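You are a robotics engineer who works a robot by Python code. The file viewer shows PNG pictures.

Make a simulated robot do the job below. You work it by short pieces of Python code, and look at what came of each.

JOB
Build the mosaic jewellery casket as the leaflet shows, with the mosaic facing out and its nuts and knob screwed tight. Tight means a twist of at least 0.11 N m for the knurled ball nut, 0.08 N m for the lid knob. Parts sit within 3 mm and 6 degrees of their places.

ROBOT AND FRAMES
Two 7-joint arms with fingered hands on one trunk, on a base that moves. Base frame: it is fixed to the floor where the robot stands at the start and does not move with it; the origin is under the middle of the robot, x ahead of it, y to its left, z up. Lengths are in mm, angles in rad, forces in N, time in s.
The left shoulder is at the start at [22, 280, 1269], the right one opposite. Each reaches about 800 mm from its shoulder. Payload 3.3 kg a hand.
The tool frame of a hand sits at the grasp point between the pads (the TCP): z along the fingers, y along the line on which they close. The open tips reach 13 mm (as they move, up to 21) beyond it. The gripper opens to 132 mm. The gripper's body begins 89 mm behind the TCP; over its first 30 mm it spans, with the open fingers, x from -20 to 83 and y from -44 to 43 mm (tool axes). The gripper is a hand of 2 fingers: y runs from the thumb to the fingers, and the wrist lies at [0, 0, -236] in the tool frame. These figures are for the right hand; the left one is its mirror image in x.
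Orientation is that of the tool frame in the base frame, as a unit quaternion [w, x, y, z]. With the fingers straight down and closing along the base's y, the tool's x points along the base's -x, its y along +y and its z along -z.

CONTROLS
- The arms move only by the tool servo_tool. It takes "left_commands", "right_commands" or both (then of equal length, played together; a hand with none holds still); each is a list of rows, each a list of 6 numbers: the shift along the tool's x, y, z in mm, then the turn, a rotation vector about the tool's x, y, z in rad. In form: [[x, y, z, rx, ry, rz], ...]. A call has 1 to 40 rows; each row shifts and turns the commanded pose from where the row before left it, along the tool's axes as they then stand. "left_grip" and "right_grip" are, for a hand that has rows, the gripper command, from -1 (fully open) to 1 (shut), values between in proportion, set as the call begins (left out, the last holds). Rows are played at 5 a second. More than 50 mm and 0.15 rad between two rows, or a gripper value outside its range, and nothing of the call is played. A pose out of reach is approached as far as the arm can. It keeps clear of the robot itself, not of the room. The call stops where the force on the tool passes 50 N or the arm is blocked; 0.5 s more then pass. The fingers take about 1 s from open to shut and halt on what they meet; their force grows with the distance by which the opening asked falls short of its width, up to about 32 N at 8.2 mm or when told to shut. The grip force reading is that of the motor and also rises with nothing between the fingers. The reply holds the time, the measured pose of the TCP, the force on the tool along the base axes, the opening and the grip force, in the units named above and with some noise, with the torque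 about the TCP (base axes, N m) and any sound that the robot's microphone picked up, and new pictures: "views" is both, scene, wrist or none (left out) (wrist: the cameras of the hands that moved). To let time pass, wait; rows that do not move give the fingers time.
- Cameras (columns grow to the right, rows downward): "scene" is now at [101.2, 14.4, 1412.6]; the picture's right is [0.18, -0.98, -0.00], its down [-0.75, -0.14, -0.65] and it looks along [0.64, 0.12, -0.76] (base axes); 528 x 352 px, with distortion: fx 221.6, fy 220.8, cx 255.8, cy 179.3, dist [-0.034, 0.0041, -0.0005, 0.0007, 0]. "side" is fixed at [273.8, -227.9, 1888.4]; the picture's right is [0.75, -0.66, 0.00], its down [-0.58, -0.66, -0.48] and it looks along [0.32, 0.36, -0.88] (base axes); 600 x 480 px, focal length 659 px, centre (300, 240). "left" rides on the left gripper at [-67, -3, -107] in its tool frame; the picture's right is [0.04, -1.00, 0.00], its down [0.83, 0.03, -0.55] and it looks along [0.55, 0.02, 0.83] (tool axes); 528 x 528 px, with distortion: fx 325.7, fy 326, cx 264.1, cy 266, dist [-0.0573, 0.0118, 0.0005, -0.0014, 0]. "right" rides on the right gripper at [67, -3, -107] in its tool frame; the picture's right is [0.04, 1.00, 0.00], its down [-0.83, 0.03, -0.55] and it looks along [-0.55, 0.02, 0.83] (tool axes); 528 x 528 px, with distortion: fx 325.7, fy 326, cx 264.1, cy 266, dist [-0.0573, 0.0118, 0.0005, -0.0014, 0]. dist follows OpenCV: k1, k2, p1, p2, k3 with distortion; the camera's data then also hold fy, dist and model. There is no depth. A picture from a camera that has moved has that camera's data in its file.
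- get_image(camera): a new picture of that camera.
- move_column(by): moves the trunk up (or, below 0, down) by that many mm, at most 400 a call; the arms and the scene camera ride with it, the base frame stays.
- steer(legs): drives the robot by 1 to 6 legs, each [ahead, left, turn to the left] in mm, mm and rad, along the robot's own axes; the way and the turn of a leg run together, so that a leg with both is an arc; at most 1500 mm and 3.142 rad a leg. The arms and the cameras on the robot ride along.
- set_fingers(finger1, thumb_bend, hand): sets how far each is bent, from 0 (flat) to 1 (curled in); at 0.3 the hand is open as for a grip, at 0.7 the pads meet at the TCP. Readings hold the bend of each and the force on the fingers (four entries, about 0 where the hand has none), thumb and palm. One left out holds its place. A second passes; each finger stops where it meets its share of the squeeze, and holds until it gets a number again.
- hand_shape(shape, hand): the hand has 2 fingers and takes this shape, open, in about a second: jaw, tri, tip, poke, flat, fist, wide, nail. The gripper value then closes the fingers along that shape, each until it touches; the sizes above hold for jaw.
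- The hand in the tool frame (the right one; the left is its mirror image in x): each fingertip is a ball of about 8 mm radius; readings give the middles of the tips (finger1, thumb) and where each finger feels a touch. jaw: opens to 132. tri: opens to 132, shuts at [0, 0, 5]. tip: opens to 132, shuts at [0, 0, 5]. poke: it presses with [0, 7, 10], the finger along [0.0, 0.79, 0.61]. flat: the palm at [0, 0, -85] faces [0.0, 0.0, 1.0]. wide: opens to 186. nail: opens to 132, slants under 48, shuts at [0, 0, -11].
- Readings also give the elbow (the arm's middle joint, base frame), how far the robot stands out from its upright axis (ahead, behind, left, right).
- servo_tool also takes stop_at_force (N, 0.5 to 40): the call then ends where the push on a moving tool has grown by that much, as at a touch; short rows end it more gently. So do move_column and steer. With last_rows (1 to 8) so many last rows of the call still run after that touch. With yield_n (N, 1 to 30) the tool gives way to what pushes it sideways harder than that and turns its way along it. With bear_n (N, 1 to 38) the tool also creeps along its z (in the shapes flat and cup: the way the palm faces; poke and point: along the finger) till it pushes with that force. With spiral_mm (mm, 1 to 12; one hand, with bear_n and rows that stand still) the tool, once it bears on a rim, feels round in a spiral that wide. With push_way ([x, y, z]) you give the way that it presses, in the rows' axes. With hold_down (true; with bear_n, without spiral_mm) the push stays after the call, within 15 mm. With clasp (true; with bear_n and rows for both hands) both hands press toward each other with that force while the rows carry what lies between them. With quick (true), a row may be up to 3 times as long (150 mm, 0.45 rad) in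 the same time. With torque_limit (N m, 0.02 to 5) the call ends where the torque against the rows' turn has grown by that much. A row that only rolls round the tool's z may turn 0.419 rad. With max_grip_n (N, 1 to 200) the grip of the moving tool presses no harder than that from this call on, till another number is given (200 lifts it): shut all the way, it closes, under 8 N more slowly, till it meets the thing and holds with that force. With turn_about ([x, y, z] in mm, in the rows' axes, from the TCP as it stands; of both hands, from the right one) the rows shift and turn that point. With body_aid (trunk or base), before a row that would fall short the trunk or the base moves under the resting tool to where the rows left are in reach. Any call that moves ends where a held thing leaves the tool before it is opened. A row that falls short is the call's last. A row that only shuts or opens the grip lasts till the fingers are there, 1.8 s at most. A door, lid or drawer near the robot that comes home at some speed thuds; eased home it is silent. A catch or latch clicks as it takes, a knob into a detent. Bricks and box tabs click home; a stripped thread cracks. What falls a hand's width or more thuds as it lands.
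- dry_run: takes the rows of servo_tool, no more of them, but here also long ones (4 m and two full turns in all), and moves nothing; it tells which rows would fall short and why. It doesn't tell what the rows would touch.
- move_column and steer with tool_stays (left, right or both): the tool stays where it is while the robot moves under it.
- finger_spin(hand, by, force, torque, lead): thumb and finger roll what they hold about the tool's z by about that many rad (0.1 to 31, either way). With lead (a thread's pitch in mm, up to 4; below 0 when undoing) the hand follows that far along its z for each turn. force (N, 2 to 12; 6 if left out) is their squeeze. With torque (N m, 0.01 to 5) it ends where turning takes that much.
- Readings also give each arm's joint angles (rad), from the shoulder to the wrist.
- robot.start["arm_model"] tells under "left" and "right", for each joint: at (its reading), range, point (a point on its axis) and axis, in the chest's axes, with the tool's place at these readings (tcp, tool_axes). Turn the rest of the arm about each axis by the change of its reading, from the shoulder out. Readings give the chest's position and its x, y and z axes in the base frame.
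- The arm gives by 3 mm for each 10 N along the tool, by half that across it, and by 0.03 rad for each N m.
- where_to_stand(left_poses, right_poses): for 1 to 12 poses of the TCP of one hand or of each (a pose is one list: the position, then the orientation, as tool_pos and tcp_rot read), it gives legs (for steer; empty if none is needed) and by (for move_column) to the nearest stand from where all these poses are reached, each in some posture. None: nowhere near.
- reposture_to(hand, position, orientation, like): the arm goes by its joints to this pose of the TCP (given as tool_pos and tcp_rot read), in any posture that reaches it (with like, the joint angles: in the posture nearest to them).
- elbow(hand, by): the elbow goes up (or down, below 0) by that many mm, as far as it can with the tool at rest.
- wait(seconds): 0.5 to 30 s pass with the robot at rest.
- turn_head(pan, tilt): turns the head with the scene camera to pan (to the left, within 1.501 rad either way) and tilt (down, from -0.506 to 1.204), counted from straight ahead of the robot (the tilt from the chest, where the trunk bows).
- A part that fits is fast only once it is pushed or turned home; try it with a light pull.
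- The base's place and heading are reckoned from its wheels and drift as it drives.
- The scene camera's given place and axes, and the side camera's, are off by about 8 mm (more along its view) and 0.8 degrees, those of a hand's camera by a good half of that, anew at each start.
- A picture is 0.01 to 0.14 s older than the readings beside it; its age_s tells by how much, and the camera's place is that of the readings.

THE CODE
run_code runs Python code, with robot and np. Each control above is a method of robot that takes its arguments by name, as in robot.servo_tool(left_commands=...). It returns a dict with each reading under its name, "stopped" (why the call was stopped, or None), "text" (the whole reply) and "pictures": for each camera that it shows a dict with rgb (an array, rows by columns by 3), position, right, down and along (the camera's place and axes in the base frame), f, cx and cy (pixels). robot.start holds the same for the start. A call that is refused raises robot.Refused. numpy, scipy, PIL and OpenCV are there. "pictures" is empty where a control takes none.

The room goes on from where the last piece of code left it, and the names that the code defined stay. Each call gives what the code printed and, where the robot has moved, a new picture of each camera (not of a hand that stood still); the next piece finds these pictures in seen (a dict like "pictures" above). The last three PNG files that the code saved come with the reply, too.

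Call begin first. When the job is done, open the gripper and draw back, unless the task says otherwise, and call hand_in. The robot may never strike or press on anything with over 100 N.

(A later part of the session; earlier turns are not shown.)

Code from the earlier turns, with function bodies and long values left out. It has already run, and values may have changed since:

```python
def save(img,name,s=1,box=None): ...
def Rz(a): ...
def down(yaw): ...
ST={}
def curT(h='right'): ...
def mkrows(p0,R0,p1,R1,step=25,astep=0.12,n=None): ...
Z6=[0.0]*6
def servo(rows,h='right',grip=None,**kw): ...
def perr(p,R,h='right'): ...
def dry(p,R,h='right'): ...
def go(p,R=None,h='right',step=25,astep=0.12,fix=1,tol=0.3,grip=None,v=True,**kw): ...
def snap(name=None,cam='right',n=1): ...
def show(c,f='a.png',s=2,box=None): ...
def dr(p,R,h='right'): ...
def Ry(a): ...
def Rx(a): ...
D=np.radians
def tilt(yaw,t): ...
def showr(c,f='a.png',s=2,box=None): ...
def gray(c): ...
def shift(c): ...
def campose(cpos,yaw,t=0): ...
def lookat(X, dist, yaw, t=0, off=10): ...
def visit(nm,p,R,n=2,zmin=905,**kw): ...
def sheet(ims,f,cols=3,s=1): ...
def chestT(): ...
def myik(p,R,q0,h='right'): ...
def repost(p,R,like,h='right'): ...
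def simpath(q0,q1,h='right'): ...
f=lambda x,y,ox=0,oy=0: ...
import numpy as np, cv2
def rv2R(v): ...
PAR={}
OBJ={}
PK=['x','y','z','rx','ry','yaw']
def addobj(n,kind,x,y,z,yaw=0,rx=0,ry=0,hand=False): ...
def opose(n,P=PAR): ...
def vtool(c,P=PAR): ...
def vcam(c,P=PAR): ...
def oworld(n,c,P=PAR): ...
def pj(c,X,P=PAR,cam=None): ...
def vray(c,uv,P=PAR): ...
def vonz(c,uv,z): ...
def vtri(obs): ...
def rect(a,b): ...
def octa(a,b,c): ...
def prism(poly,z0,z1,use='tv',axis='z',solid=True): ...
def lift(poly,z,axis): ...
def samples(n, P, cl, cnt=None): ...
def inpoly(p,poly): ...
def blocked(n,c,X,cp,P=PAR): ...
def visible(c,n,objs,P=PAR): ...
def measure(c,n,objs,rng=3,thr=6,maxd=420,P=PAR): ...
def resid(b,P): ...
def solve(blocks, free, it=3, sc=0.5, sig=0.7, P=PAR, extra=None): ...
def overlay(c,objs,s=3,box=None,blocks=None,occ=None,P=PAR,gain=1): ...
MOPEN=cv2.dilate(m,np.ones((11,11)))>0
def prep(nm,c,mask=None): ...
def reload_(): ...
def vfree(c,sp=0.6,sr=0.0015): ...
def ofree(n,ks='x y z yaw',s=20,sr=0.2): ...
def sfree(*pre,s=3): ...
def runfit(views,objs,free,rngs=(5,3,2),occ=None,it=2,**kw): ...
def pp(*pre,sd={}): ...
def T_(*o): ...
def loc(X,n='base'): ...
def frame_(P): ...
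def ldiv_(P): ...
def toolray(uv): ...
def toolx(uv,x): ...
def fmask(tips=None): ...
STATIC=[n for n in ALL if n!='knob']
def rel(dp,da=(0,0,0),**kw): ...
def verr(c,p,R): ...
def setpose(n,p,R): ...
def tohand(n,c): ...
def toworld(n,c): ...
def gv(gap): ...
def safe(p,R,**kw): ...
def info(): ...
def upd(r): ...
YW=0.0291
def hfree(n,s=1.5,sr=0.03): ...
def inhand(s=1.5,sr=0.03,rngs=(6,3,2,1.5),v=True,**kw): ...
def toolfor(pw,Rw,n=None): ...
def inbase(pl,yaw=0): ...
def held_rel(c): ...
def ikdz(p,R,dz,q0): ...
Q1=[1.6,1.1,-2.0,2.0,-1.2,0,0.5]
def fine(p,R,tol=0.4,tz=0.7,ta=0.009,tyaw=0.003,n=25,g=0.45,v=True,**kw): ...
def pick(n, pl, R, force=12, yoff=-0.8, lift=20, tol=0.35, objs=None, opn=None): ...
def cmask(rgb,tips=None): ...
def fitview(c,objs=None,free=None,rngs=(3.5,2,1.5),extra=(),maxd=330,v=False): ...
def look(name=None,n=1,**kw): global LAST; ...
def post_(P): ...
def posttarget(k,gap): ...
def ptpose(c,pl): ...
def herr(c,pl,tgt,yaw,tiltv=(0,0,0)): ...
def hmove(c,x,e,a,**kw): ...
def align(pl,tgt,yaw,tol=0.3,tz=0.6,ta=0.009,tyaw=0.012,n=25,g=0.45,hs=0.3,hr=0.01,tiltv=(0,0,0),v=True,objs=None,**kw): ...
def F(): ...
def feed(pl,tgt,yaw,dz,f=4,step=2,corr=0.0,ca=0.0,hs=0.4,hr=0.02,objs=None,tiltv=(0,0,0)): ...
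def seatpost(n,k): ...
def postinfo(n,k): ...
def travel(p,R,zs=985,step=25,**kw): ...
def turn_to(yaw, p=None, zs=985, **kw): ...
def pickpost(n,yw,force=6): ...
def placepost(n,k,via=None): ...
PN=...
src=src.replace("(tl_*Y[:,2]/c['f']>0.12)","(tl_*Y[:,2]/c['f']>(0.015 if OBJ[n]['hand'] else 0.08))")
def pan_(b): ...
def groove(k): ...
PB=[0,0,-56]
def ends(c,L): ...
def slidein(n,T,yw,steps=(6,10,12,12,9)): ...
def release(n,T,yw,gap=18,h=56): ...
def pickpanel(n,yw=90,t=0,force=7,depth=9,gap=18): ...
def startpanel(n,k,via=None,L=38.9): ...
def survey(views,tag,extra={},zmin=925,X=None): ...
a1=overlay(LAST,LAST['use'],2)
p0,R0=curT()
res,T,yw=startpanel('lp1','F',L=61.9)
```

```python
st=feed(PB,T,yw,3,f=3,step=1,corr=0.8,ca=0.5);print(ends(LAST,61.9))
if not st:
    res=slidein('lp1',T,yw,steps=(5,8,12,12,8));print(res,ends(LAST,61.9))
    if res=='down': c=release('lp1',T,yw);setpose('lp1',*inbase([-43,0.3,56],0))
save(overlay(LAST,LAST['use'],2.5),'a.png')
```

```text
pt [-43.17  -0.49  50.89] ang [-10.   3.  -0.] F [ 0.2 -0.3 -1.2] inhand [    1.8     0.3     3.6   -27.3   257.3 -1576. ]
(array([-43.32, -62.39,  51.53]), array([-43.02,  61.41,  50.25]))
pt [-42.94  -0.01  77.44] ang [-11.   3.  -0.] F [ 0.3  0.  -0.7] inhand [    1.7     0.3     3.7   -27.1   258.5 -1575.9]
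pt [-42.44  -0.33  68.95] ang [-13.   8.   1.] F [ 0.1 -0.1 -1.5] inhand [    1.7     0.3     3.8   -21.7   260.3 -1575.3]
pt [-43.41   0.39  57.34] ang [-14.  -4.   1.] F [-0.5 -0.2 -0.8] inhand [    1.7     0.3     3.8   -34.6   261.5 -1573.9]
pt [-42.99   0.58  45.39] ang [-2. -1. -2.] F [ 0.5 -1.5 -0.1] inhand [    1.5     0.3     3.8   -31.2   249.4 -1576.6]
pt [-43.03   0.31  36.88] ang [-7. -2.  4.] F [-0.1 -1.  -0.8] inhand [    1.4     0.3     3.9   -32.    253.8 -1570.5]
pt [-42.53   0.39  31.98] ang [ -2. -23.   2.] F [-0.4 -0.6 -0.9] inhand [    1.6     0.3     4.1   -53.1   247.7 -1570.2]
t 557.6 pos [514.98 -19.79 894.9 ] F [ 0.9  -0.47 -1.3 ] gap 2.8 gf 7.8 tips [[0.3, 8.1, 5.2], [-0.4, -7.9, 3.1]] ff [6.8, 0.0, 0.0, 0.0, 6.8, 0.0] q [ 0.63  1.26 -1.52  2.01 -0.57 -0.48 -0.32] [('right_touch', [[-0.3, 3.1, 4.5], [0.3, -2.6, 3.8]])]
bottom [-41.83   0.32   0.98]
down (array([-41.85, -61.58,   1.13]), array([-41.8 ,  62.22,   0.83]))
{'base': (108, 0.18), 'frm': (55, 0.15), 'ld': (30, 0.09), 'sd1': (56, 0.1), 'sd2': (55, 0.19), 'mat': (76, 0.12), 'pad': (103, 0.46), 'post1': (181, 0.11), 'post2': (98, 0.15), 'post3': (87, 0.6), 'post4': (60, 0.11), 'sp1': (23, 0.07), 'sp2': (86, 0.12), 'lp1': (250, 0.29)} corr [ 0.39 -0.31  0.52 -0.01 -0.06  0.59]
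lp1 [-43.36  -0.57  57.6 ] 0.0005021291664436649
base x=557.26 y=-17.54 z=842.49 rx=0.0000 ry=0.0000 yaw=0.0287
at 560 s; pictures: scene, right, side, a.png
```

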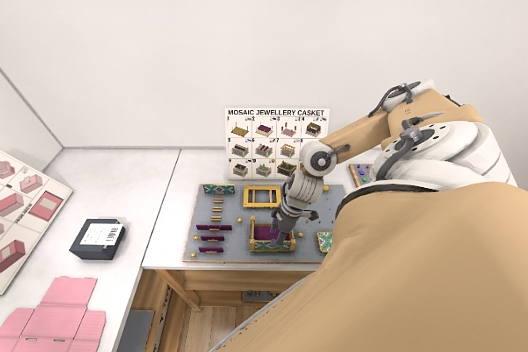

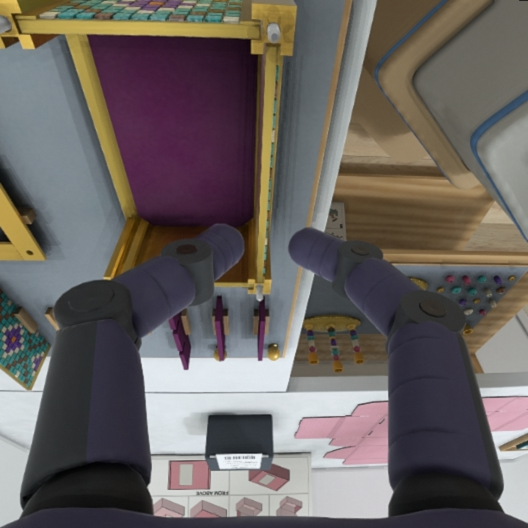

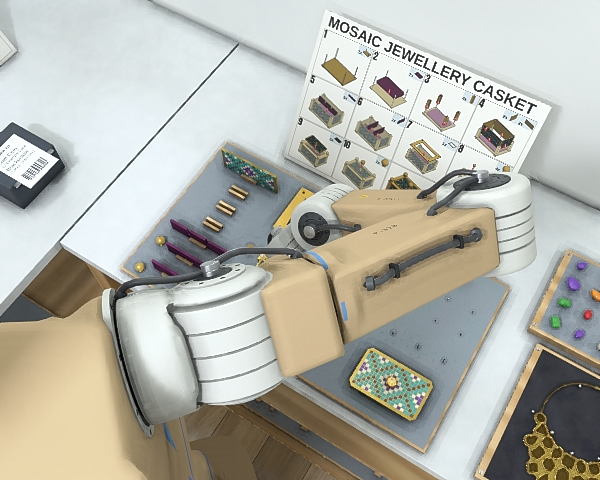

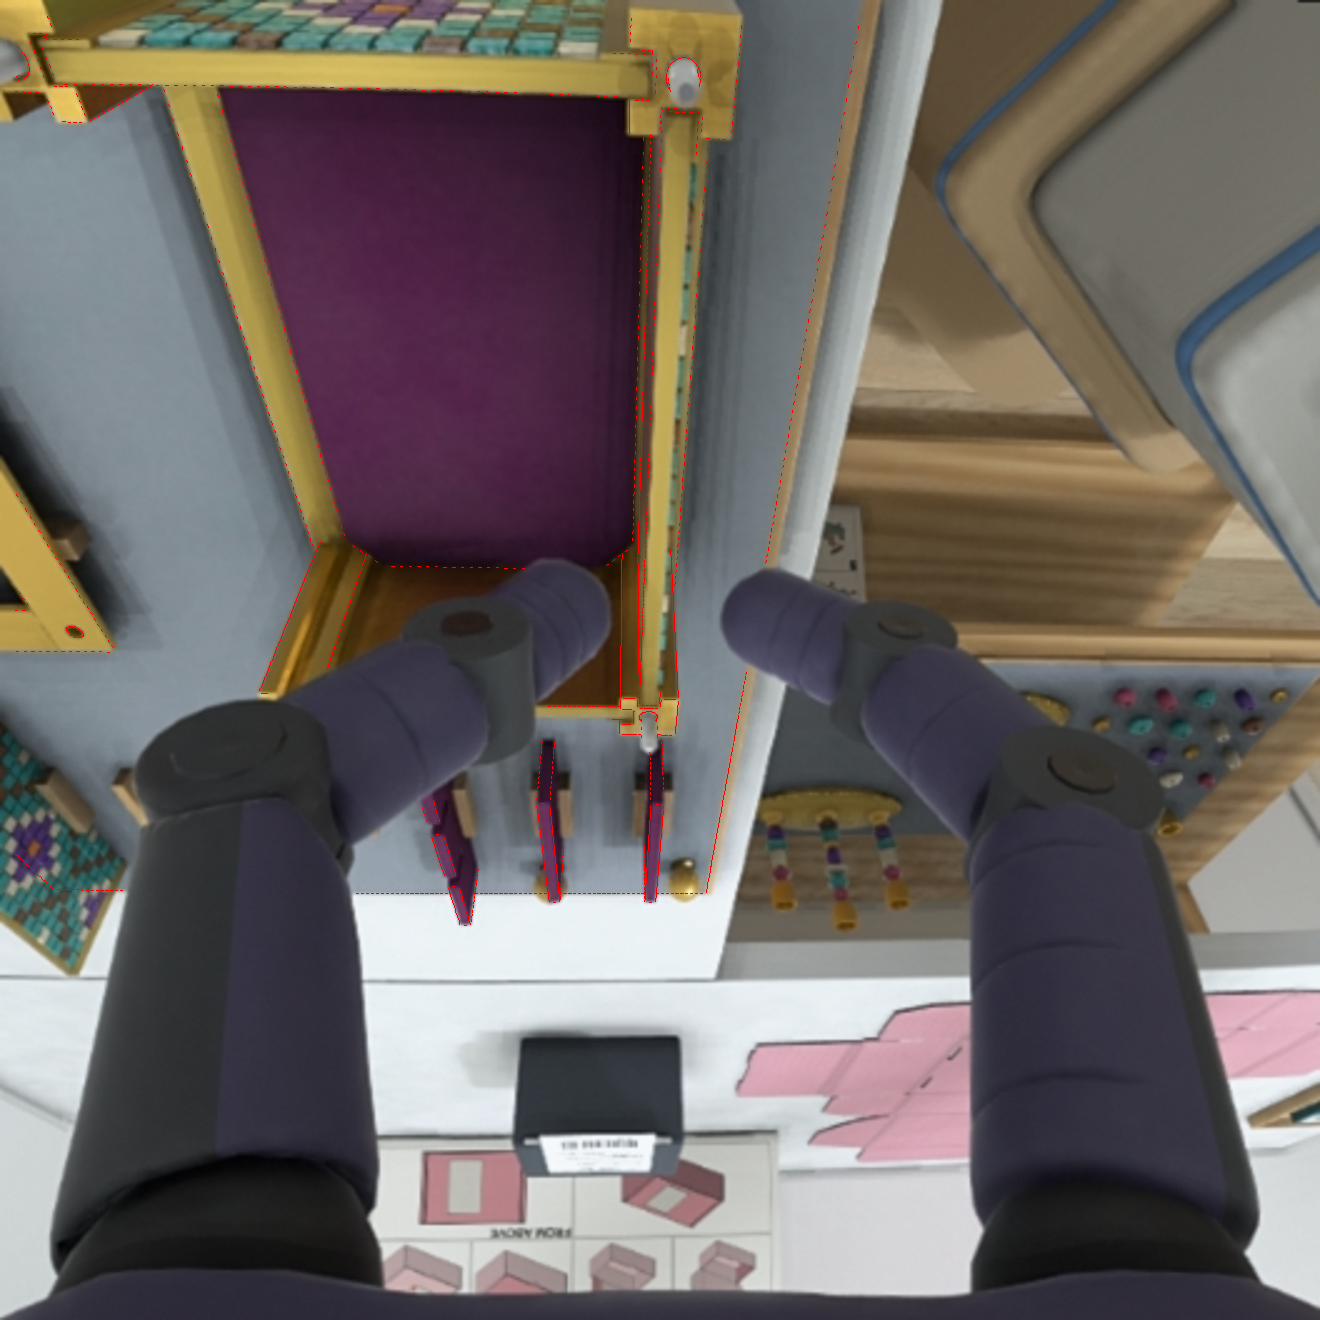

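```python
rel([0,0,40])
ex={}
for n,k in PN: ex.update(ofree(n,'x y yaw',s=0.5))
for n in('sp1','sp2','lp1'): ex.update(ofree(n,'x y z yaw',s=0.5))
ex.update(ofree('pad','x y yaw'))
PV,sd=survey([(210,90,0,15),(210,180,0,15),(210,135,-8,15),(210,0,0,15)],'s',ex)
for n,k in PN: postinfo(n,k)
for n in('sp1','sp2','lp1','pad'): print(n,loc(opose(n)[0]),PAR[n+'.yaw']-PAR['base.yaw'])
print(groove('B'),ST['chest position'])
for dz in(-210,-170,-130):
    print('dz',dz)
    for t in(10,13,16):
        for nm,p,yw in[('lp2',[753,193,883],90),('lp2',[753,193,915],90),('B',[600,-16,975],270),('B',[600,-16,895],270)]:
            a=ikdz(p,tilt(D(yw),D(t)),dz,Q1[:6]+[1.9-D(yw)]);print('  ',t,nm,round(p[2]),a[0],a[1],a[2])
```

```text
s0 [554.39 -18.27 975.6 ] [ 1.01  1.16 -1.43  2.09 -1.33 -0.37  0.19]
s1 [556.48 -19.3  974.1 ] [ 1.12  1.18 -1.57  2.08 -1.27 -0.35 -1.4 ]
s2 [544.94 -10.3  973.5 ] [ 1.43  0.94 -2.    2.13 -1.29 -0.4  -0.28]
s3 [559.76 -14.84 973.8 ] [ 1.3   1.15 -1.8   2.07 -1.19 -0.32  1.76]
n 7260 mad px 0.174
post1 FL [-42.91  66.39  56.46] yaw deg -0.08
post2 BL [42.63 65.85 56.47] yaw deg -2.03
post3 FR [-43.02 -65.68  56.6 ] yaw deg -0.48
post4 BR [ 43.23 -65.77  56.56] yaw deg -0.58
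sp1 [-0.66 66.03 55.38] -1.571500663290946
sp2 [ -0.28 -65.36  56.24] 1.5711356944993333
lp1 [-43.28  -0.24  56.16] -0.0008998941896430288
pad [0.35 0.2  5.88] -0.004151080683318337
(array([42.86,  0.04,  0.  ]), np.float64(3.148478501300262), np.float64(124.46142496119978)) [88.1, 48.3, 1401.4]
dz -210
   10 lp2 883 [ 1.69  0.41 -2.31  0.57 -1.04  0.7  -0.32] 0.3 0.26
   10 lp2 915 [ 1.77  0.41 -2.35  0.61 -1.08  0.74 -0.32] 0.3 0.22
   10 B 975 [ 2.46  0.87 -2.49  2.07 -1.35  0.43 -2.87] 0.2 0.08
   10 B 895 [ 2.14  0.94 -2.38  2.04 -1.3   0.2  -2.85] 0.1 0.16
   13 lp2 883 [ 1.68  0.5  -2.14  0.65 -1.09  0.56 -0.38] 0.2 0.38
   13 lp2 915 [ 1.77  0.5  -2.19  0.69 -1.12  0.6  -0.36] 0.2 0.35
   13 B 975 [ 2.44  0.8  -2.51  2.04 -1.34  0.47 -2.87] 0.2 0.05
   13 B 895 [ 2.13  0.87 -2.41  2.01 -1.29  0.23 -2.83] 0.1 0.15
   16 lp2 883 [ 1.67  0.59 -2.01  0.74 -1.09  0.46 -0.39] 0.1 0.38
   16 lp2 915 [ 1.76  0.59 -2.07  0.78 -1.11  0.51 -0.36] 0.1 0.35
   16 B 975 [ 2.42  0.73 -2.54  2.   -1.32  0.5  -2.86] 0.2 0.03
   16 B 895 [ 2.12  0.8  -2.44  1.97 -1.28  0.28 -2.82] 0.1 0.12
dz -170
   10 lp2 883 [ 1.59  0.39 -2.32  0.51 -0.95  0.7  -0.29] 0.4 0.24
   10 lp2 915 [ 1.67  0.41 -2.31  0.56 -1.03  0.69 -0.32] 0.3 0.26
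   10 B 975 [ 2.31  0.91 -2.44  2.07 -1.33  0.31 -2.85] 0.1 0.13
   10 B 895 [ 1.97  0.95 -2.32  1.99 -1.26  0.09 -2.86] 0.1 0.14
   13 lp2 883 [ 1.57  0.47 -2.12  0.57 -1.02  0.56 -0.39] 0.2 0.44
   13 lp2 915 [ 1.66  0.49 -2.13  0.63 -1.07  0.55 -0.38] 0.2 0.39
   13 B 975 [ 2.29  0.84 -2.46  2.04 -1.32  0.35 -2.84] 0.1 0.1
   13 B 895 [ 1.97  0.88 -2.36  1.96 -1.26  0.13 -2.84] 0.1 0.16
   16 lp2 883 [ 1.55  0.56 -1.97  0.66 -1.04  0.44 -0.44] 0.1 0.43
   16 lp2 915 [ 1.64  0.58 -2.    0.73 -1.08  0.45 -0.4 ] 0.1 0.39
   16 B 975 [ 2.28  0.77 -2.49  2.   -1.31  0.38 -2.83] 0.1 0.07
   16 B 895 [ 1.97  0.81 -2.4   1.92 -1.25  0.18 -2.83] 0.1 0.17
dz -130
   10 lp2 883 [ 1.49  0.36 -2.41  0.45 -0.79  0.76 -0.19] 0.5 0.16
   10 lp2 915 [ 1.57  0.38 -2.33  0.5  -0.92  0.71 -0.28] 0.4 0.23
   10 B 975 [ 2.14  0.94 -2.38  2.04 -1.3   0.2  -2.85] 0.1 0.16
   10 B 895 [ 1.8   0.95 -2.26  1.92 -1.22  0.   -2.9 ] 0.1 0.1
   13 lp2 883 [ 1.48  0.42 -2.21  0.49 -0.88  0.62 -0.32] 0.3 0.36
   13 lp2 915 [ 1.56  0.46 -2.13  0.55 -1.    0.56 -0.38] 0.2 0.43
   13 B 975 [ 2.13  0.87 -2.41  2.01 -1.29  0.23 -2.83] 0.1 0.15
   13 B 895 [ 1.81  0.87 -2.31  1.88 -1.22  0.05 -2.87] 0.1 0.13
   16 lp2 883 [ 1.46  0.5  -2.01  0.54 -0.94  0.49 -0.43] 0.2 0.51
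   16 lp2 915 [ 1.53  0.55 -1.96  0.63 -1.02  0.44 -0.44] 0.1 0.44
   16 B 975 [ 2.12  0.8  -2.44  1.97 -1.28  0.28 -2.82] 0.1 0.12
   16 B 895 [ 1.81  0.8  -2.35  1.84 -1.22  0.09 -2.86] 0.1 0.15
at 575 s; pictures: scene, right, side
```

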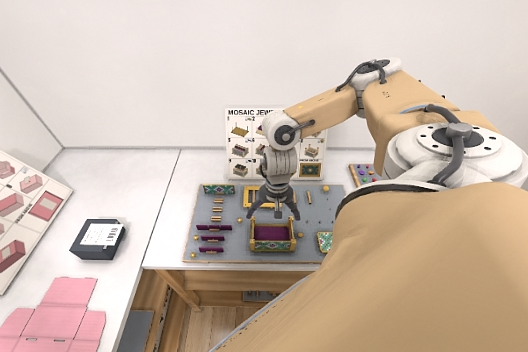

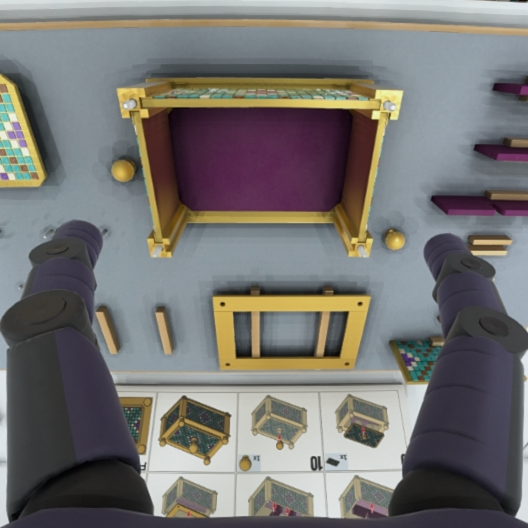

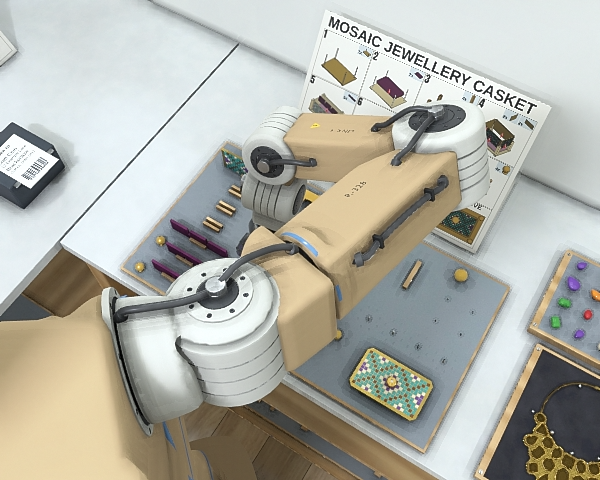

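```python
p0,R0=curT();safe([p0[0]+20,p0[1]+20,1105],down(D(60)))
upd(robot.move_column(by=-130));print(ST['stopped'],ST['chest position'],curT()[0])
safe([680,130,975],tilt(D(90),D(10)))
pickpanel('lp2',t=14,force=8)
rel([0,0,30],step=10)
p0,R0=curT();safe([p0[0]-20,p0[1]-20,985],R0,step=15);safe([650,70,990],R0,step=15)
safe([620,20,990],Rz(D(90))@R0,step=15,astep=0.08)
res,T,yw=startpanel('lp2','B',L=61.9);print(res)
save(overlay(LAST,LAST['use'],3,(130,0,400,420)),'a.png')
```

```text
None [90.1, 48.8, 1270.8] [578.53   4.48 975.6 ]
{'lp2': (356, 0.34), 'ld': (16, 0.18), 'mat': (100, 0.15)} corr [-0.26  0.06 -1.13 -3.86 -5.24 -2.88]
fine [0.43] [ 0.03 -0.43 -0.22] [ 1.5 -0.1  2.7]
lp2 x=1.70 y=0.18 z=3.63 rx=-0.0001 ry=0.2428 yaw=-1.5686
t 588.8 pos [753.   192.84 881.7 ] F [ 0.01 -0.32  0.2 ] gap 2.1 gf 7.8 tips [[0.0, 9.2, 4.4], [0.4, -8.3, 4.0]] ff [7.0, 0.1, 0.1, 0.0, 6.9, 0.1] q [ 1.52  0.5  -2.16  0.63 -0.87  0.55 -0.34] [('right_touch', [[0.3, 4.5, 4.6], [-0.1, -0.6, 3.8]])]
t 589.7 pos [754.86 192.08 898.  ] F [-0.35 -0.84 -0.1 ] gap 2.1 gf 8.1 tips [[0.0, 9.2, 4.4], [0.4, -8.3, 4.0]] ff [7.0, 0.1, 0.0, 0.0, 6.9, 0.0] q [ 1.57  0.53 -2.14  0.68 -0.91  0.53 -0.34] [('right_touch', [[-0.3, 4.5, 5.0], [-0.1, -1.3, 3.9]])]
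{'ld': (12, 0.07), 'mat': (98, 0.08), 'lp2': (271, 0.52)} corr [ 0.22 -0.26 -1.44 -0.98 -0.79 -0.26]
lp2 x=1.32(0.091) y=0.14(0.056) z=3.20(0.3) rx=-0.0021(0.0016) ry=0.2408(0.0028) yaw=-1.5664(0.00067)
{'ld': (12, 0.07), 'mat': (98, 0.09), 'lp2': (278, 0.54)} corr [ 0.22 -0.26 -1.44 -1.   -0.75 -0.24]
lp2 x=1.33(0.088) y=0.03(0.055) z=3.11(0.28) rx=0.0012(0.0016) ry=0.2401(0.0025) yaw=-1.5659(0.00067)
[600.08 -15.73 971.15]
{'base': (20, 0.45), 'frm': (205, 0.16), 'mat': (46, 0.05), 'pad': (115, 0.24), 'post1': (72, 0.23), 'post2': (62, 0.38), 'post3': (111, 0.22), 'post4': (39, 0.33), 'sp1': (99, 0.33), 'sp2': (38, 0.37), 'lp1': (125, 0.13), 'lp2': (298, 0.53)} corr [-0.02  0.59  0.24 -3.19  1.36  1.07]
lp2 x=1.02(0.1) y=-0.22(0.038) z=3.44(0.29) rx=0.0063(0.0011) ry=0.2478(0.0031) yaw=-1.5664(0.00061)
(array([44.03, 63.64, 75.55]), array([ 44.7 , -60.15,  74.47]))
align [2.29, 1.35, 0.87, 0.34, 0.74, 0.46] [-0.46  0.02  0.07] [ 0.1  2.6 -1.8]
lp2 x=0.97 y=-0.13 z=3.72 rx=-0.0039 ry=0.2488 yaw=-1.5623
align [0.97, 0.81, 0.85, 1.06, 0.78, 0.8, 0.72, 0.72, 0.69, 0.76, 0.19, 0.66, 0.58, 0.54, 1.33, 0.31, 0.35, 0.44, 0.35, 0.38, 0.81, 0.49, 0.34, 0.45, 0.59, 0.77, 0.45, 0.56, 0.41, 0.32, 0.42, 0.21, 0.31, 0.31, 0.78, 0.15] [ 0.08  0.13 -0.45] [-0.8  5.   1.1]
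lp2 x=0.96 y=-0.40 z=4.02 rx=0.0064 ry=0.2530 yaw=-1.5579
(array([42.42, 61.81, 58.29]), array([ 43.13, -61.98,  58.21]))
pt [43.17  1.12 53.96] ang [10. -3.  2.] F [ 0.1 -0.1 -0.7] inhand [    0.8    -0.5     4.1     4.7   261.8 -1554.2]
(array([42.59, 63.01, 54.58]), array([ 43.74, -60.77,  53.34]))
in
at 626 s; pictures: scene, right, left, side, a.png
```

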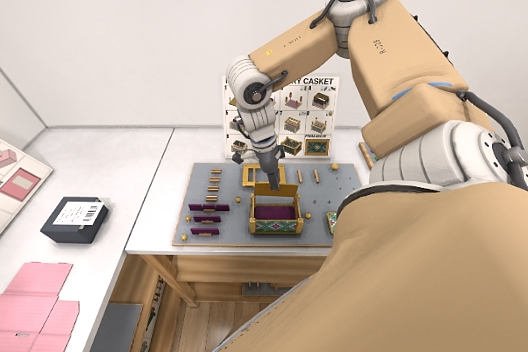

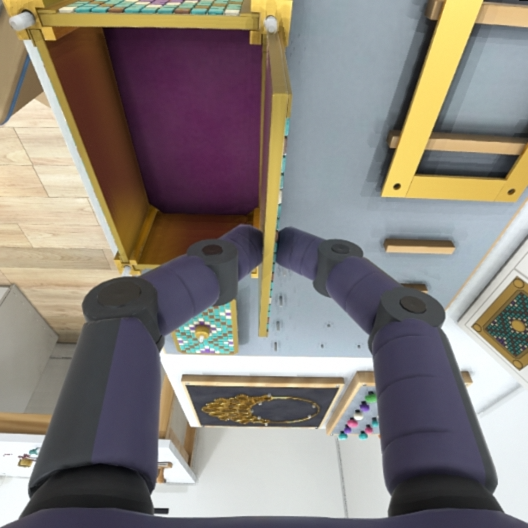

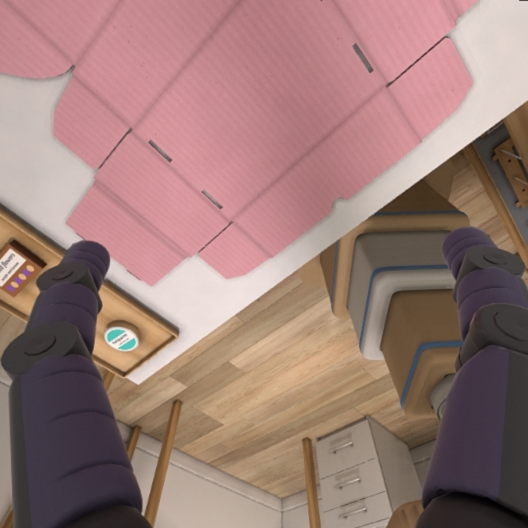

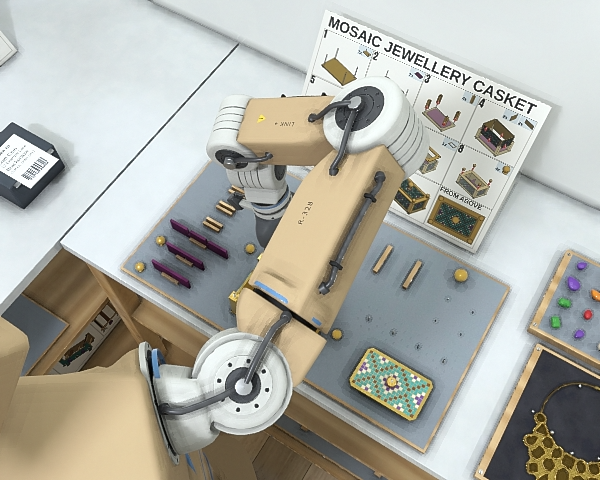

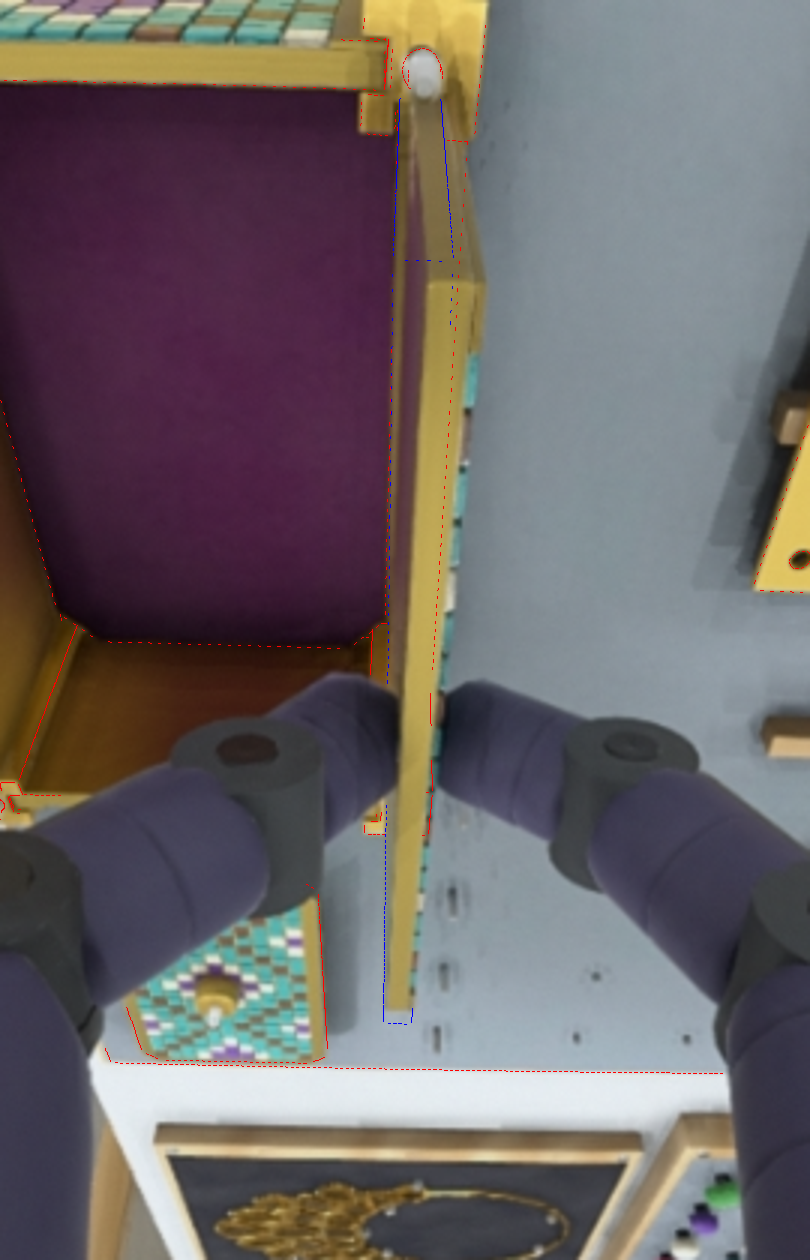

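```python
rel([0,0,6],step=2);c=look(n=3);info()
show(c,'a.png',6,(230,0,330,140));show(c,'b.png',6,(220,260,320,360))
```

```text
t 626.7 pos [600.56 -16.75 953.3 ] F [-0.74  1.05 -1.4 ] gap 2.1 gf 8.1 tips [[0.0, 9.2, 4.4], [0.5, -6.7, 4.6]] ff [7.0, 0.0, 0.0, 0.0, 7.1, 0.0] q [ 2.05  0.87 -2.37  2.   -1.3   0.18 -2.83] [('right_touch', [[0.0, 3.6, 5.0], [0.4, -0.8, 4.0]])]
at 627 s; pictures: scene, right, side, a.png, b.png
```

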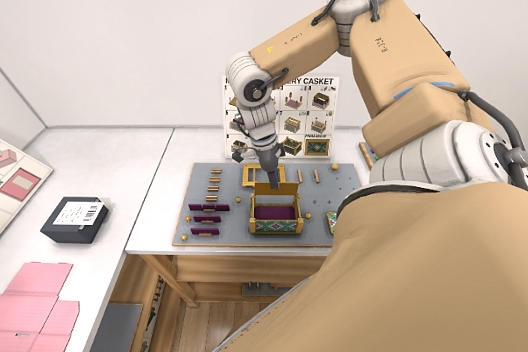

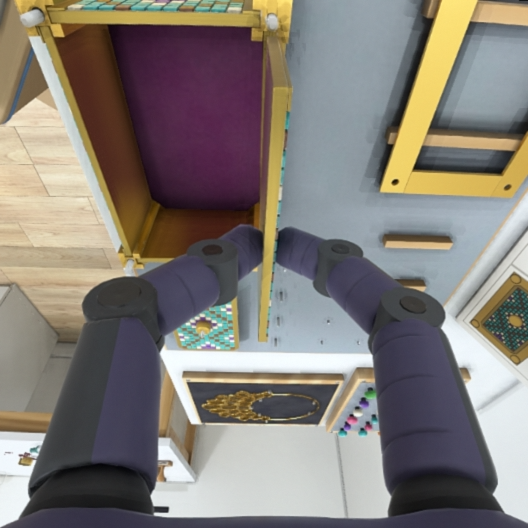

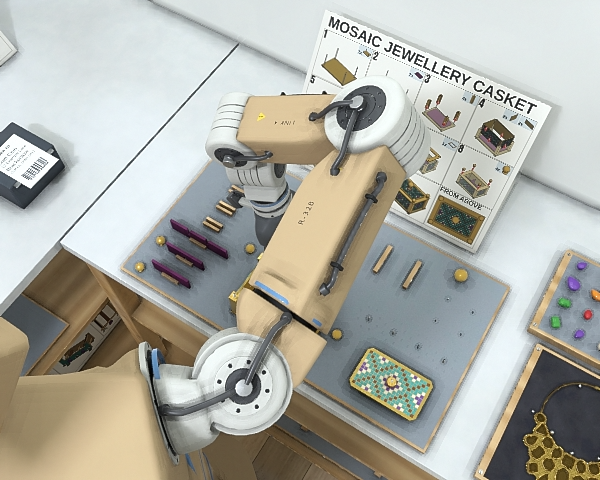

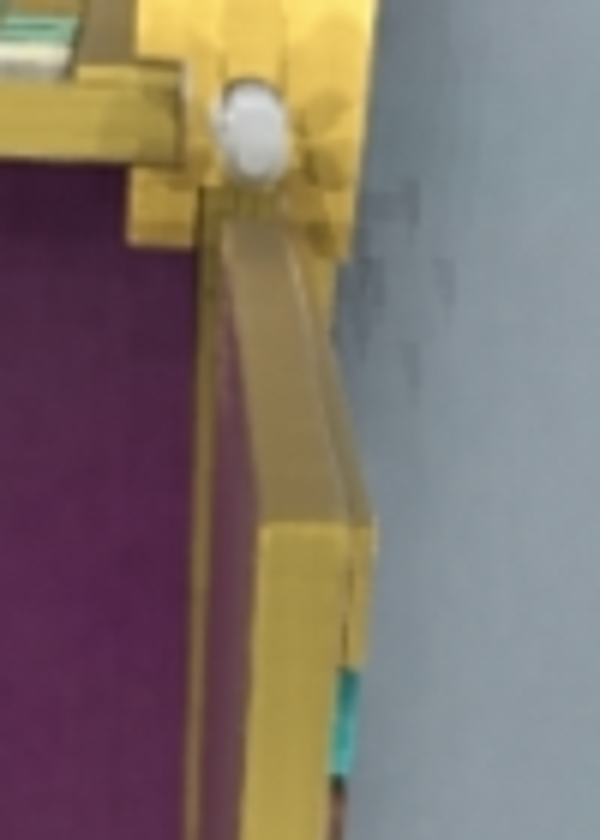

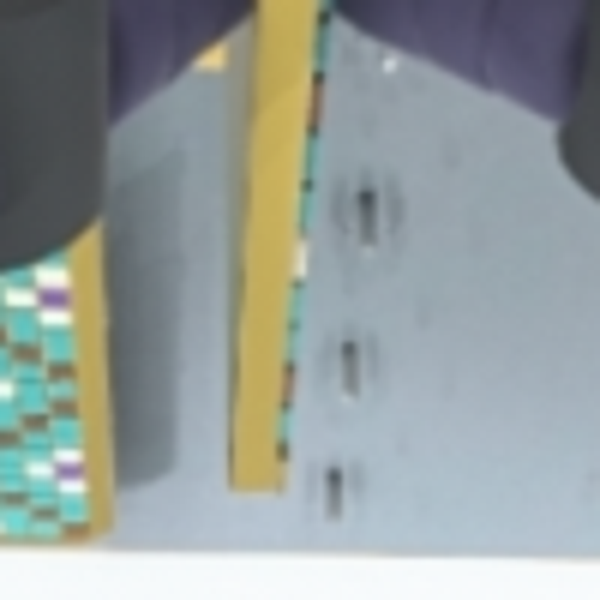

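```python
def seed(c,n,pairs,s=3,sr=0.1):
    pts=np.array([p for p,_ in pairs],float);m=np.array([u for _,u in pairs],float)
    b=dict(c=c,n=n,pt=lambda P:pts,m=m,w=np.ones(m.size))
    solve([b],{n+'.'+k:(PAR[n+'.'+k],s if i<3 else sr) for i,k in enumerate(PK)},6,sc=20);print('seed res',resid(b,PAR).round(1));pp(n)
t,L=2.45,61.9
za=lambda x,y:(230+x/6-.5,y/6-.5);zb=lambda x,y:(220+x/6-.5,260+y/6-.5)
print(pj(c,oworld('lp2',c)[0]+np.array([[t,-L,0],[-t,-L,0],[t,L,0]])@oworld('lp2',c)[1].T))
seed(c,'lp2',[((t,-L,0),za(260,522)),((-t,-L,0),za(377,521)),((t,-L,-56),za(222,220)),((-t,-L,-56),za(300,220)),((t,L,0),zb(231,491)),((-t,L,0),zb(286,492))])
c=inhand(rngs=(1.5,1.5,1.5),s=0.5,sr=0.01,n=3);print(ends(c,L))
save(overlay(c,c['use'],3,(130,0,400,420)),'a.png');save(overlay(c,c['use'],6,(230,0,330,140)),'b.png')
```

```text
[[260.52  86.13]
 [280.72  86.71]
 [257.32 340.71]]
seed res [-0.  -0.5 -0.   0.5 -0.  -0.3  0.   0.3 -0.1  0.1  0.1 -0. ]
lp2 x=1.26 y=1.25 z=2.46 rx=-0.0258 ry=0.2396 yaw=-1.5726
{'base': (21, 0.26), 'frm': (189, 0.16), 'mat': (43, 0.09), 'pad': (116, 0.21), 'post1': (80, 0.25), 'post2': (60, 0.47), 'post3': (111, 0.26), 'post4': (27, 0.21), 'sp1': (107, 0.31), 'sp2': (23, 0.55), 'lp1': (122, 0.11), 'lp2': (321, 0.19)} corr [-0.1   0.64  0.56 -2.95  0.63  0.61]
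lp2 x=1.33(0.076) y=1.23(0.028) z=2.40(0.26) rx=-0.0258(0.00084) ry=0.2397(0.0026) yaw=-1.5730(0.00051)
(array([43.63, 61.09, 57.74]), array([ 42.02, -62.69,  59.27]))
at 627 s; pictures: a.png, b.png
```

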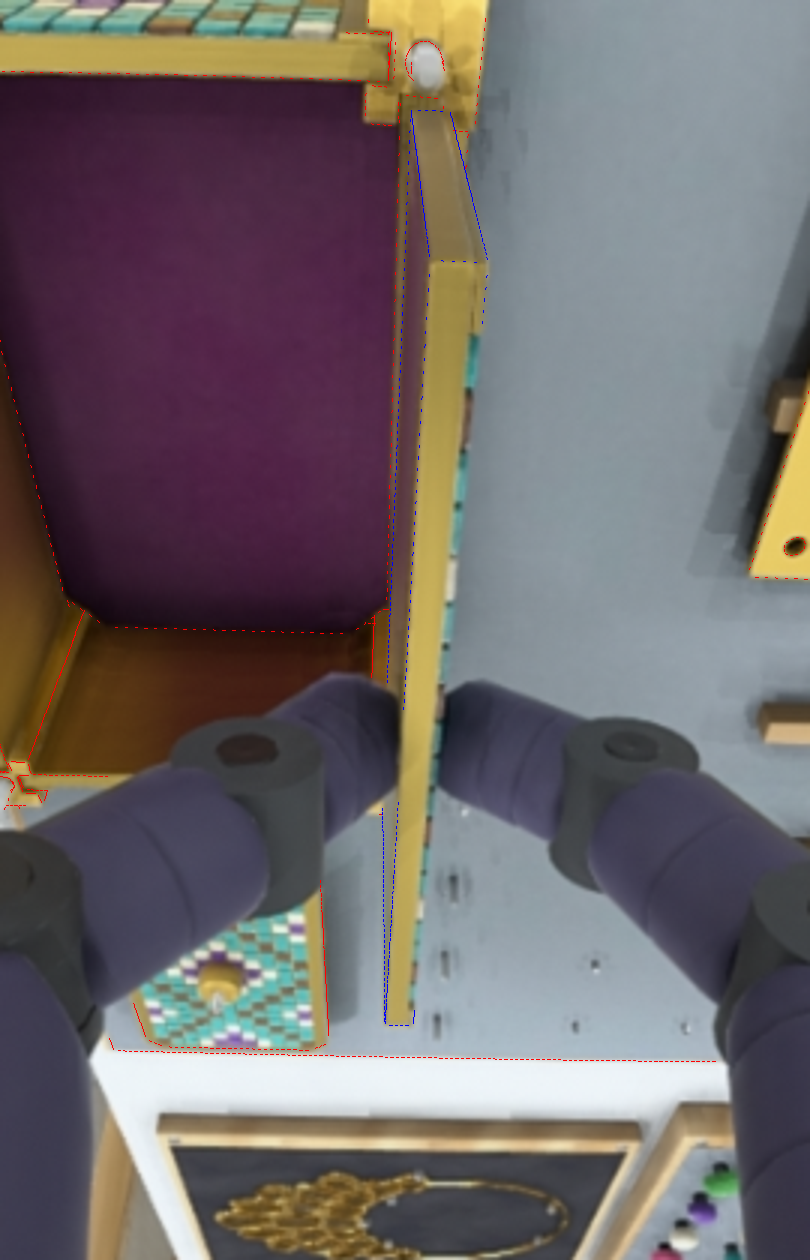

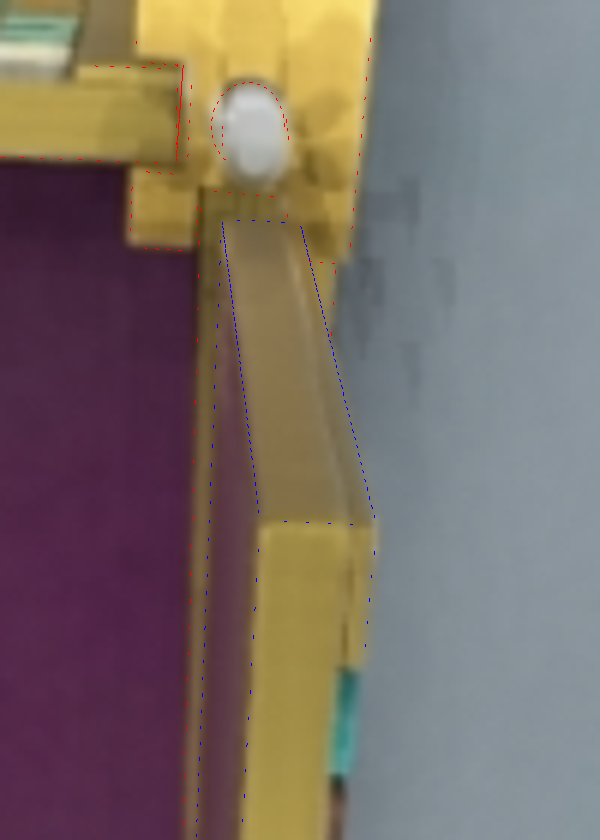

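```python
c=look(n=3,extra=['lp2'],free=ofree('post2','x y yaw',s=0.3,sr=0.02),rngs=(2,1.5,1.5),v=True);postinfo('post2','BL')
T,yw,g_=groove('B');print(T,yw,g_)
c=align(PB,T+[0,0,58],yw,tol=0.2,tz=0.5,tyaw=0.003,hs=0.1,hr=0.003,n=50,g=0.4);print(ends(c,L))
a1=overlay(c,c['use'],6,(230,0,330,140))
if c['ok']:
    st=feed(PB,T,yw,4,f=2.5,step=1,hs=0.3,hr=0.02);print(ends(LAST,L));fitview(LAST,extra=['lp2'],rngs=(1.5,),v=True)
sheet([a1,overlay(LAST,LAST['use'],6,(230,0,330,140))],'b.png',2);save(overlay(LAST,LAST['use'],3,(130,0,400,420)),'a.png')
```

```text
{'base': (21, 0.27), 'frm': (189, 0.16), 'mat': (43, 0.06), 'pad': (116, 0.19), 'post1': (80, 0.23), 'post2': (59, 0.35), 'post3': (110, 0.26), 'post4': (27, 0.21), 'sp1': (110, 0.26), 'sp2': (23, 0.59), 'lp1': (123, 0.11), 'lp2': (323, 0.21)} corr [-0.12  0.67  0.54 -3.17  0.49  0.74]
post2 BL [42.57 66.12 56.47] yaw deg -1.92
[42.83  0.18  0.  ] 3.14893732015595 124.73151412038925
align [0.96, 1.41, 0.53, 0.6, 0.7, 0.75, 0.64, 0.6, 0.61, 0.68, 0.83, 0.81, 0.37, 0.4, 0.39, 0.29, 0.32, 0.33, 0.01, 0.17, 0.85, 0.78, 0.23, 0.21, 0.37, 0.44, 0.28, 0.19, 0.8, 0.46, 0.47, 0.2, 0.51, 0.04, 0.25, 0.58, 0.82, 0.41, 0.56, 0.55, 0.44, 0.11, 0.3, 0.93, 1.08, 0.54, 0.3, 0.23, 0.66, 0.65] [0.46 0.46 0.29] [-1.  -1.9 -5.8]
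lp2 x=1.25 y=1.24 z=2.49 rx=-0.0274 ry=0.2387 yaw=-1.5731
(array([41.55, 61.63, 57.78]), array([ 43.18, -62.16,  57.65]))
at 647 s; pictures: scene, side, b.png, a.png
```

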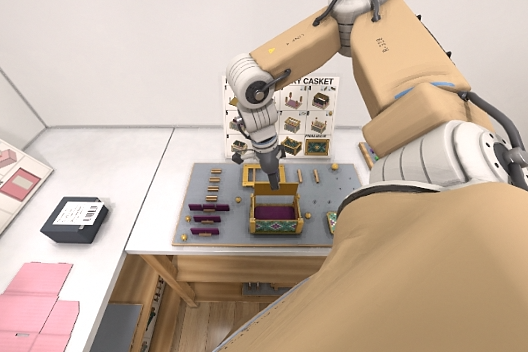

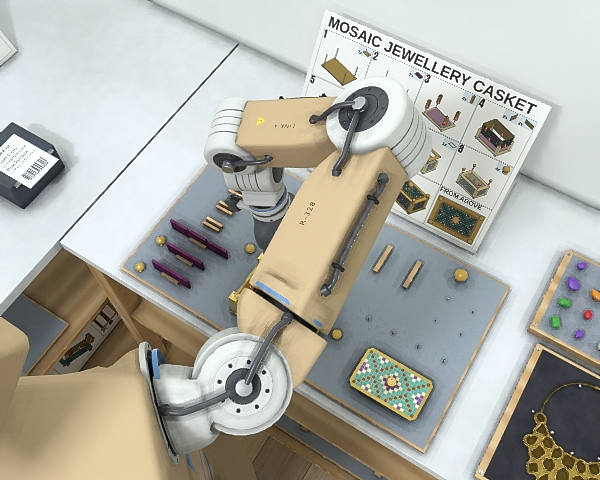

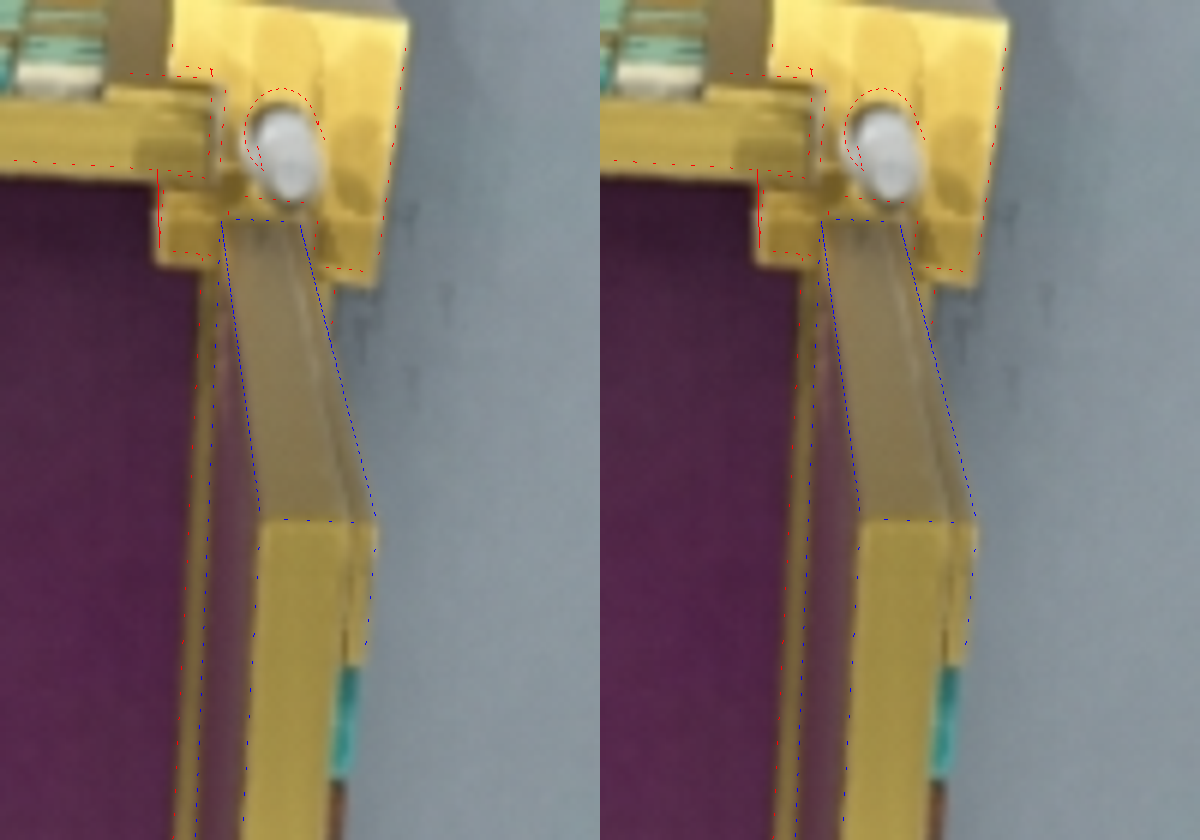

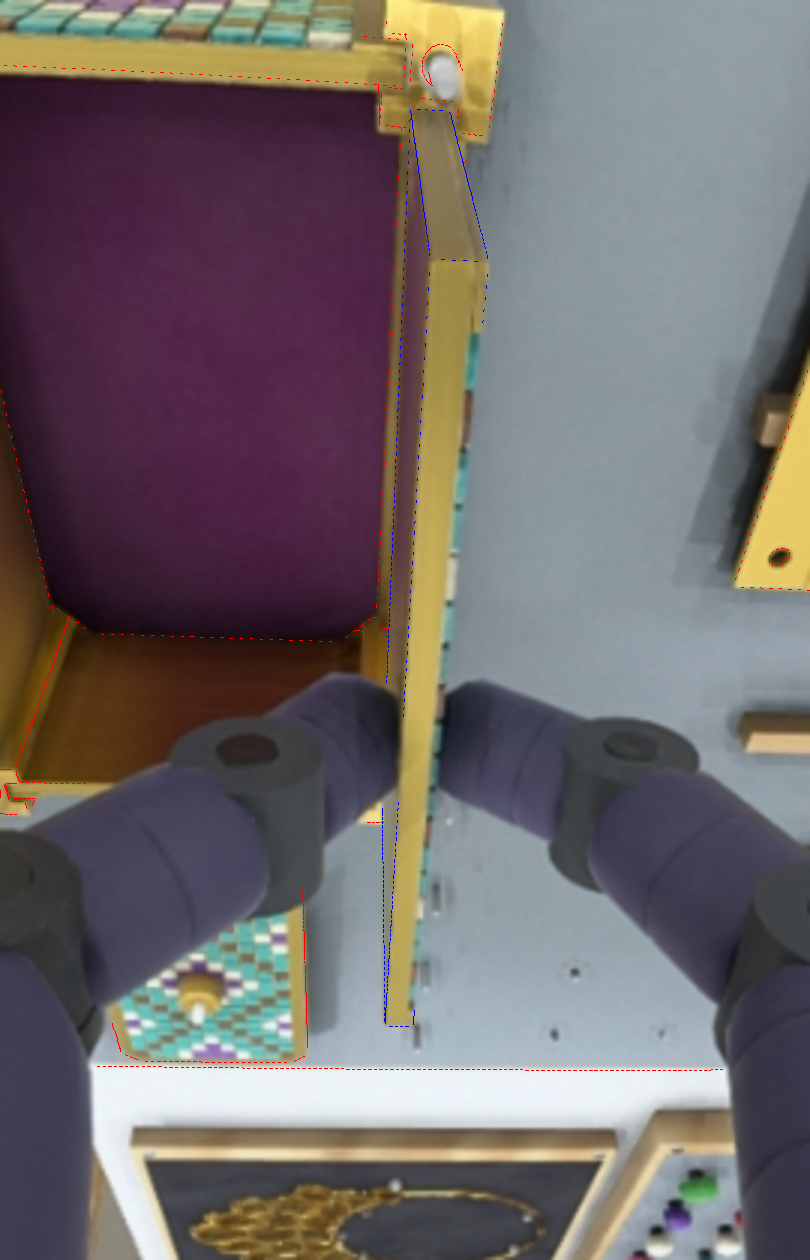

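```python
src=src.replace("""    if OBJ[n]['hand']:
""","""    if OBJ[n].get('grp') and not OBJ[n]['hand']:
        G=rv2R([0,0,P['grp.yaw']]);return GC+G@(p-GC)+[P['grp.x'],P['grp.y'],0],G@R
    if OBJ[n]['hand']:
""").replace("pre=(b['c']['name'],b['n'],'he','cam')","pre=(b['c']['name'],b['n'],'he','cam')+(('grp',) if OBJ[b['n']].get('grp') else ())");reload_()
GC=opose('base')[0].copy();PAR.update({'grp.x':0.,'grp.y':0.,'grp.yaw':0.})
for n in['base','pad','post1','post2','post3','post4','sp1','sp2','lp1']: OBJ[n]['grp']=True
def bake():
    global GC
    print('grp',PAR['grp.x'],PAR['grp.y'],PAR['grp.yaw'])
    for n in OBJ:
        if OBJ[n].get('grp') and not OBJ[n]['hand']: setpose(n,*oworld(n,None))
    PAR.update({'grp.x':0.,'grp.y':0.,'grp.yaw':0.});GC=opose('base')[0].copy()
GF={'grp.x':(0,2),'grp.y':(0,2),'grp.yaw':(0,0.02)}
c=look(n=3,extra=['lp2'],v=True,rngs=(5,4,3,2,1.5))
a1=overlay(c,c['use'],2,(0,0,400,400))
c=fitview(c,extra=['lp2'],free={**vfree(c,1.5,0.006)},rngs=(5,4,3,2,1.5),v=True)
a2=overlay(c,c['use'],2,(0,0,400,400))
c=fitview(c,extra=['lp2'],free={**vfree(c,1.5,0.006),**GF},rngs=(4,3,2,1.5),v=True);pp('grp')
a3=overlay(c,c['use'],2,(0,0,400,400));sheet([a1,a2,a3],'a.png',2)
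PAR.update({'grp.x':0.,'grp.y':0.,'grp.yaw':0.})
```

```text
{'base': (19, 0.28), 'frm': (201, 0.17), 'mat': (44, 0.1), 'pad': (114, 0.29), 'post1': (75, 0.22), 'post2': (91, 0.32), 'post3': (104, 0.22), 'post4': (31, 0.59), 'sp1': (75, 0.15), 'sp2': (21, 0.47), 'lp1': (124, 0.15), 'lp2': (326, 0.18)} corr [ 0.07  1.5  -0.21 -2.64  0.12 -0.13]
{'base': (19, 0.29), 'frm': (201, 0.18), 'mat': (44, 0.07), 'pad': (114, 0.29), 'post1': (74, 0.23), 'post2': (91, 0.32), 'post3': (104, 0.21), 'post4': (31, 0.58), 'sp1': (75, 0.15), 'sp2': (21, 0.41), 'lp1': (124, 0.17), 'lp2': (326, 0.18)} corr [ 0.07  1.55 -0.21 -3.37  0.2  -0.  ]
{'base': (20, 0.31), 'frm': (201, 0.14), 'mat': (44, 0.17), 'pad': (114, 0.28), 'post1': (76, 0.24), 'post2': (90, 0.36), 'post3': (106, 0.14), 'post4': (31, 0.49), 'sp1': (75, 0.18), 'sp2': (21, 0.37), 'lp1': (123, 0.12), 'lp2': (326, 0.18)} corr [ 0.08  1.58 -0.22 -3.39  0.29 -1.1 ]
grp x=-0.01 y=0.07 yaw=-0.0022
at 647 s; pictures: a.png
```

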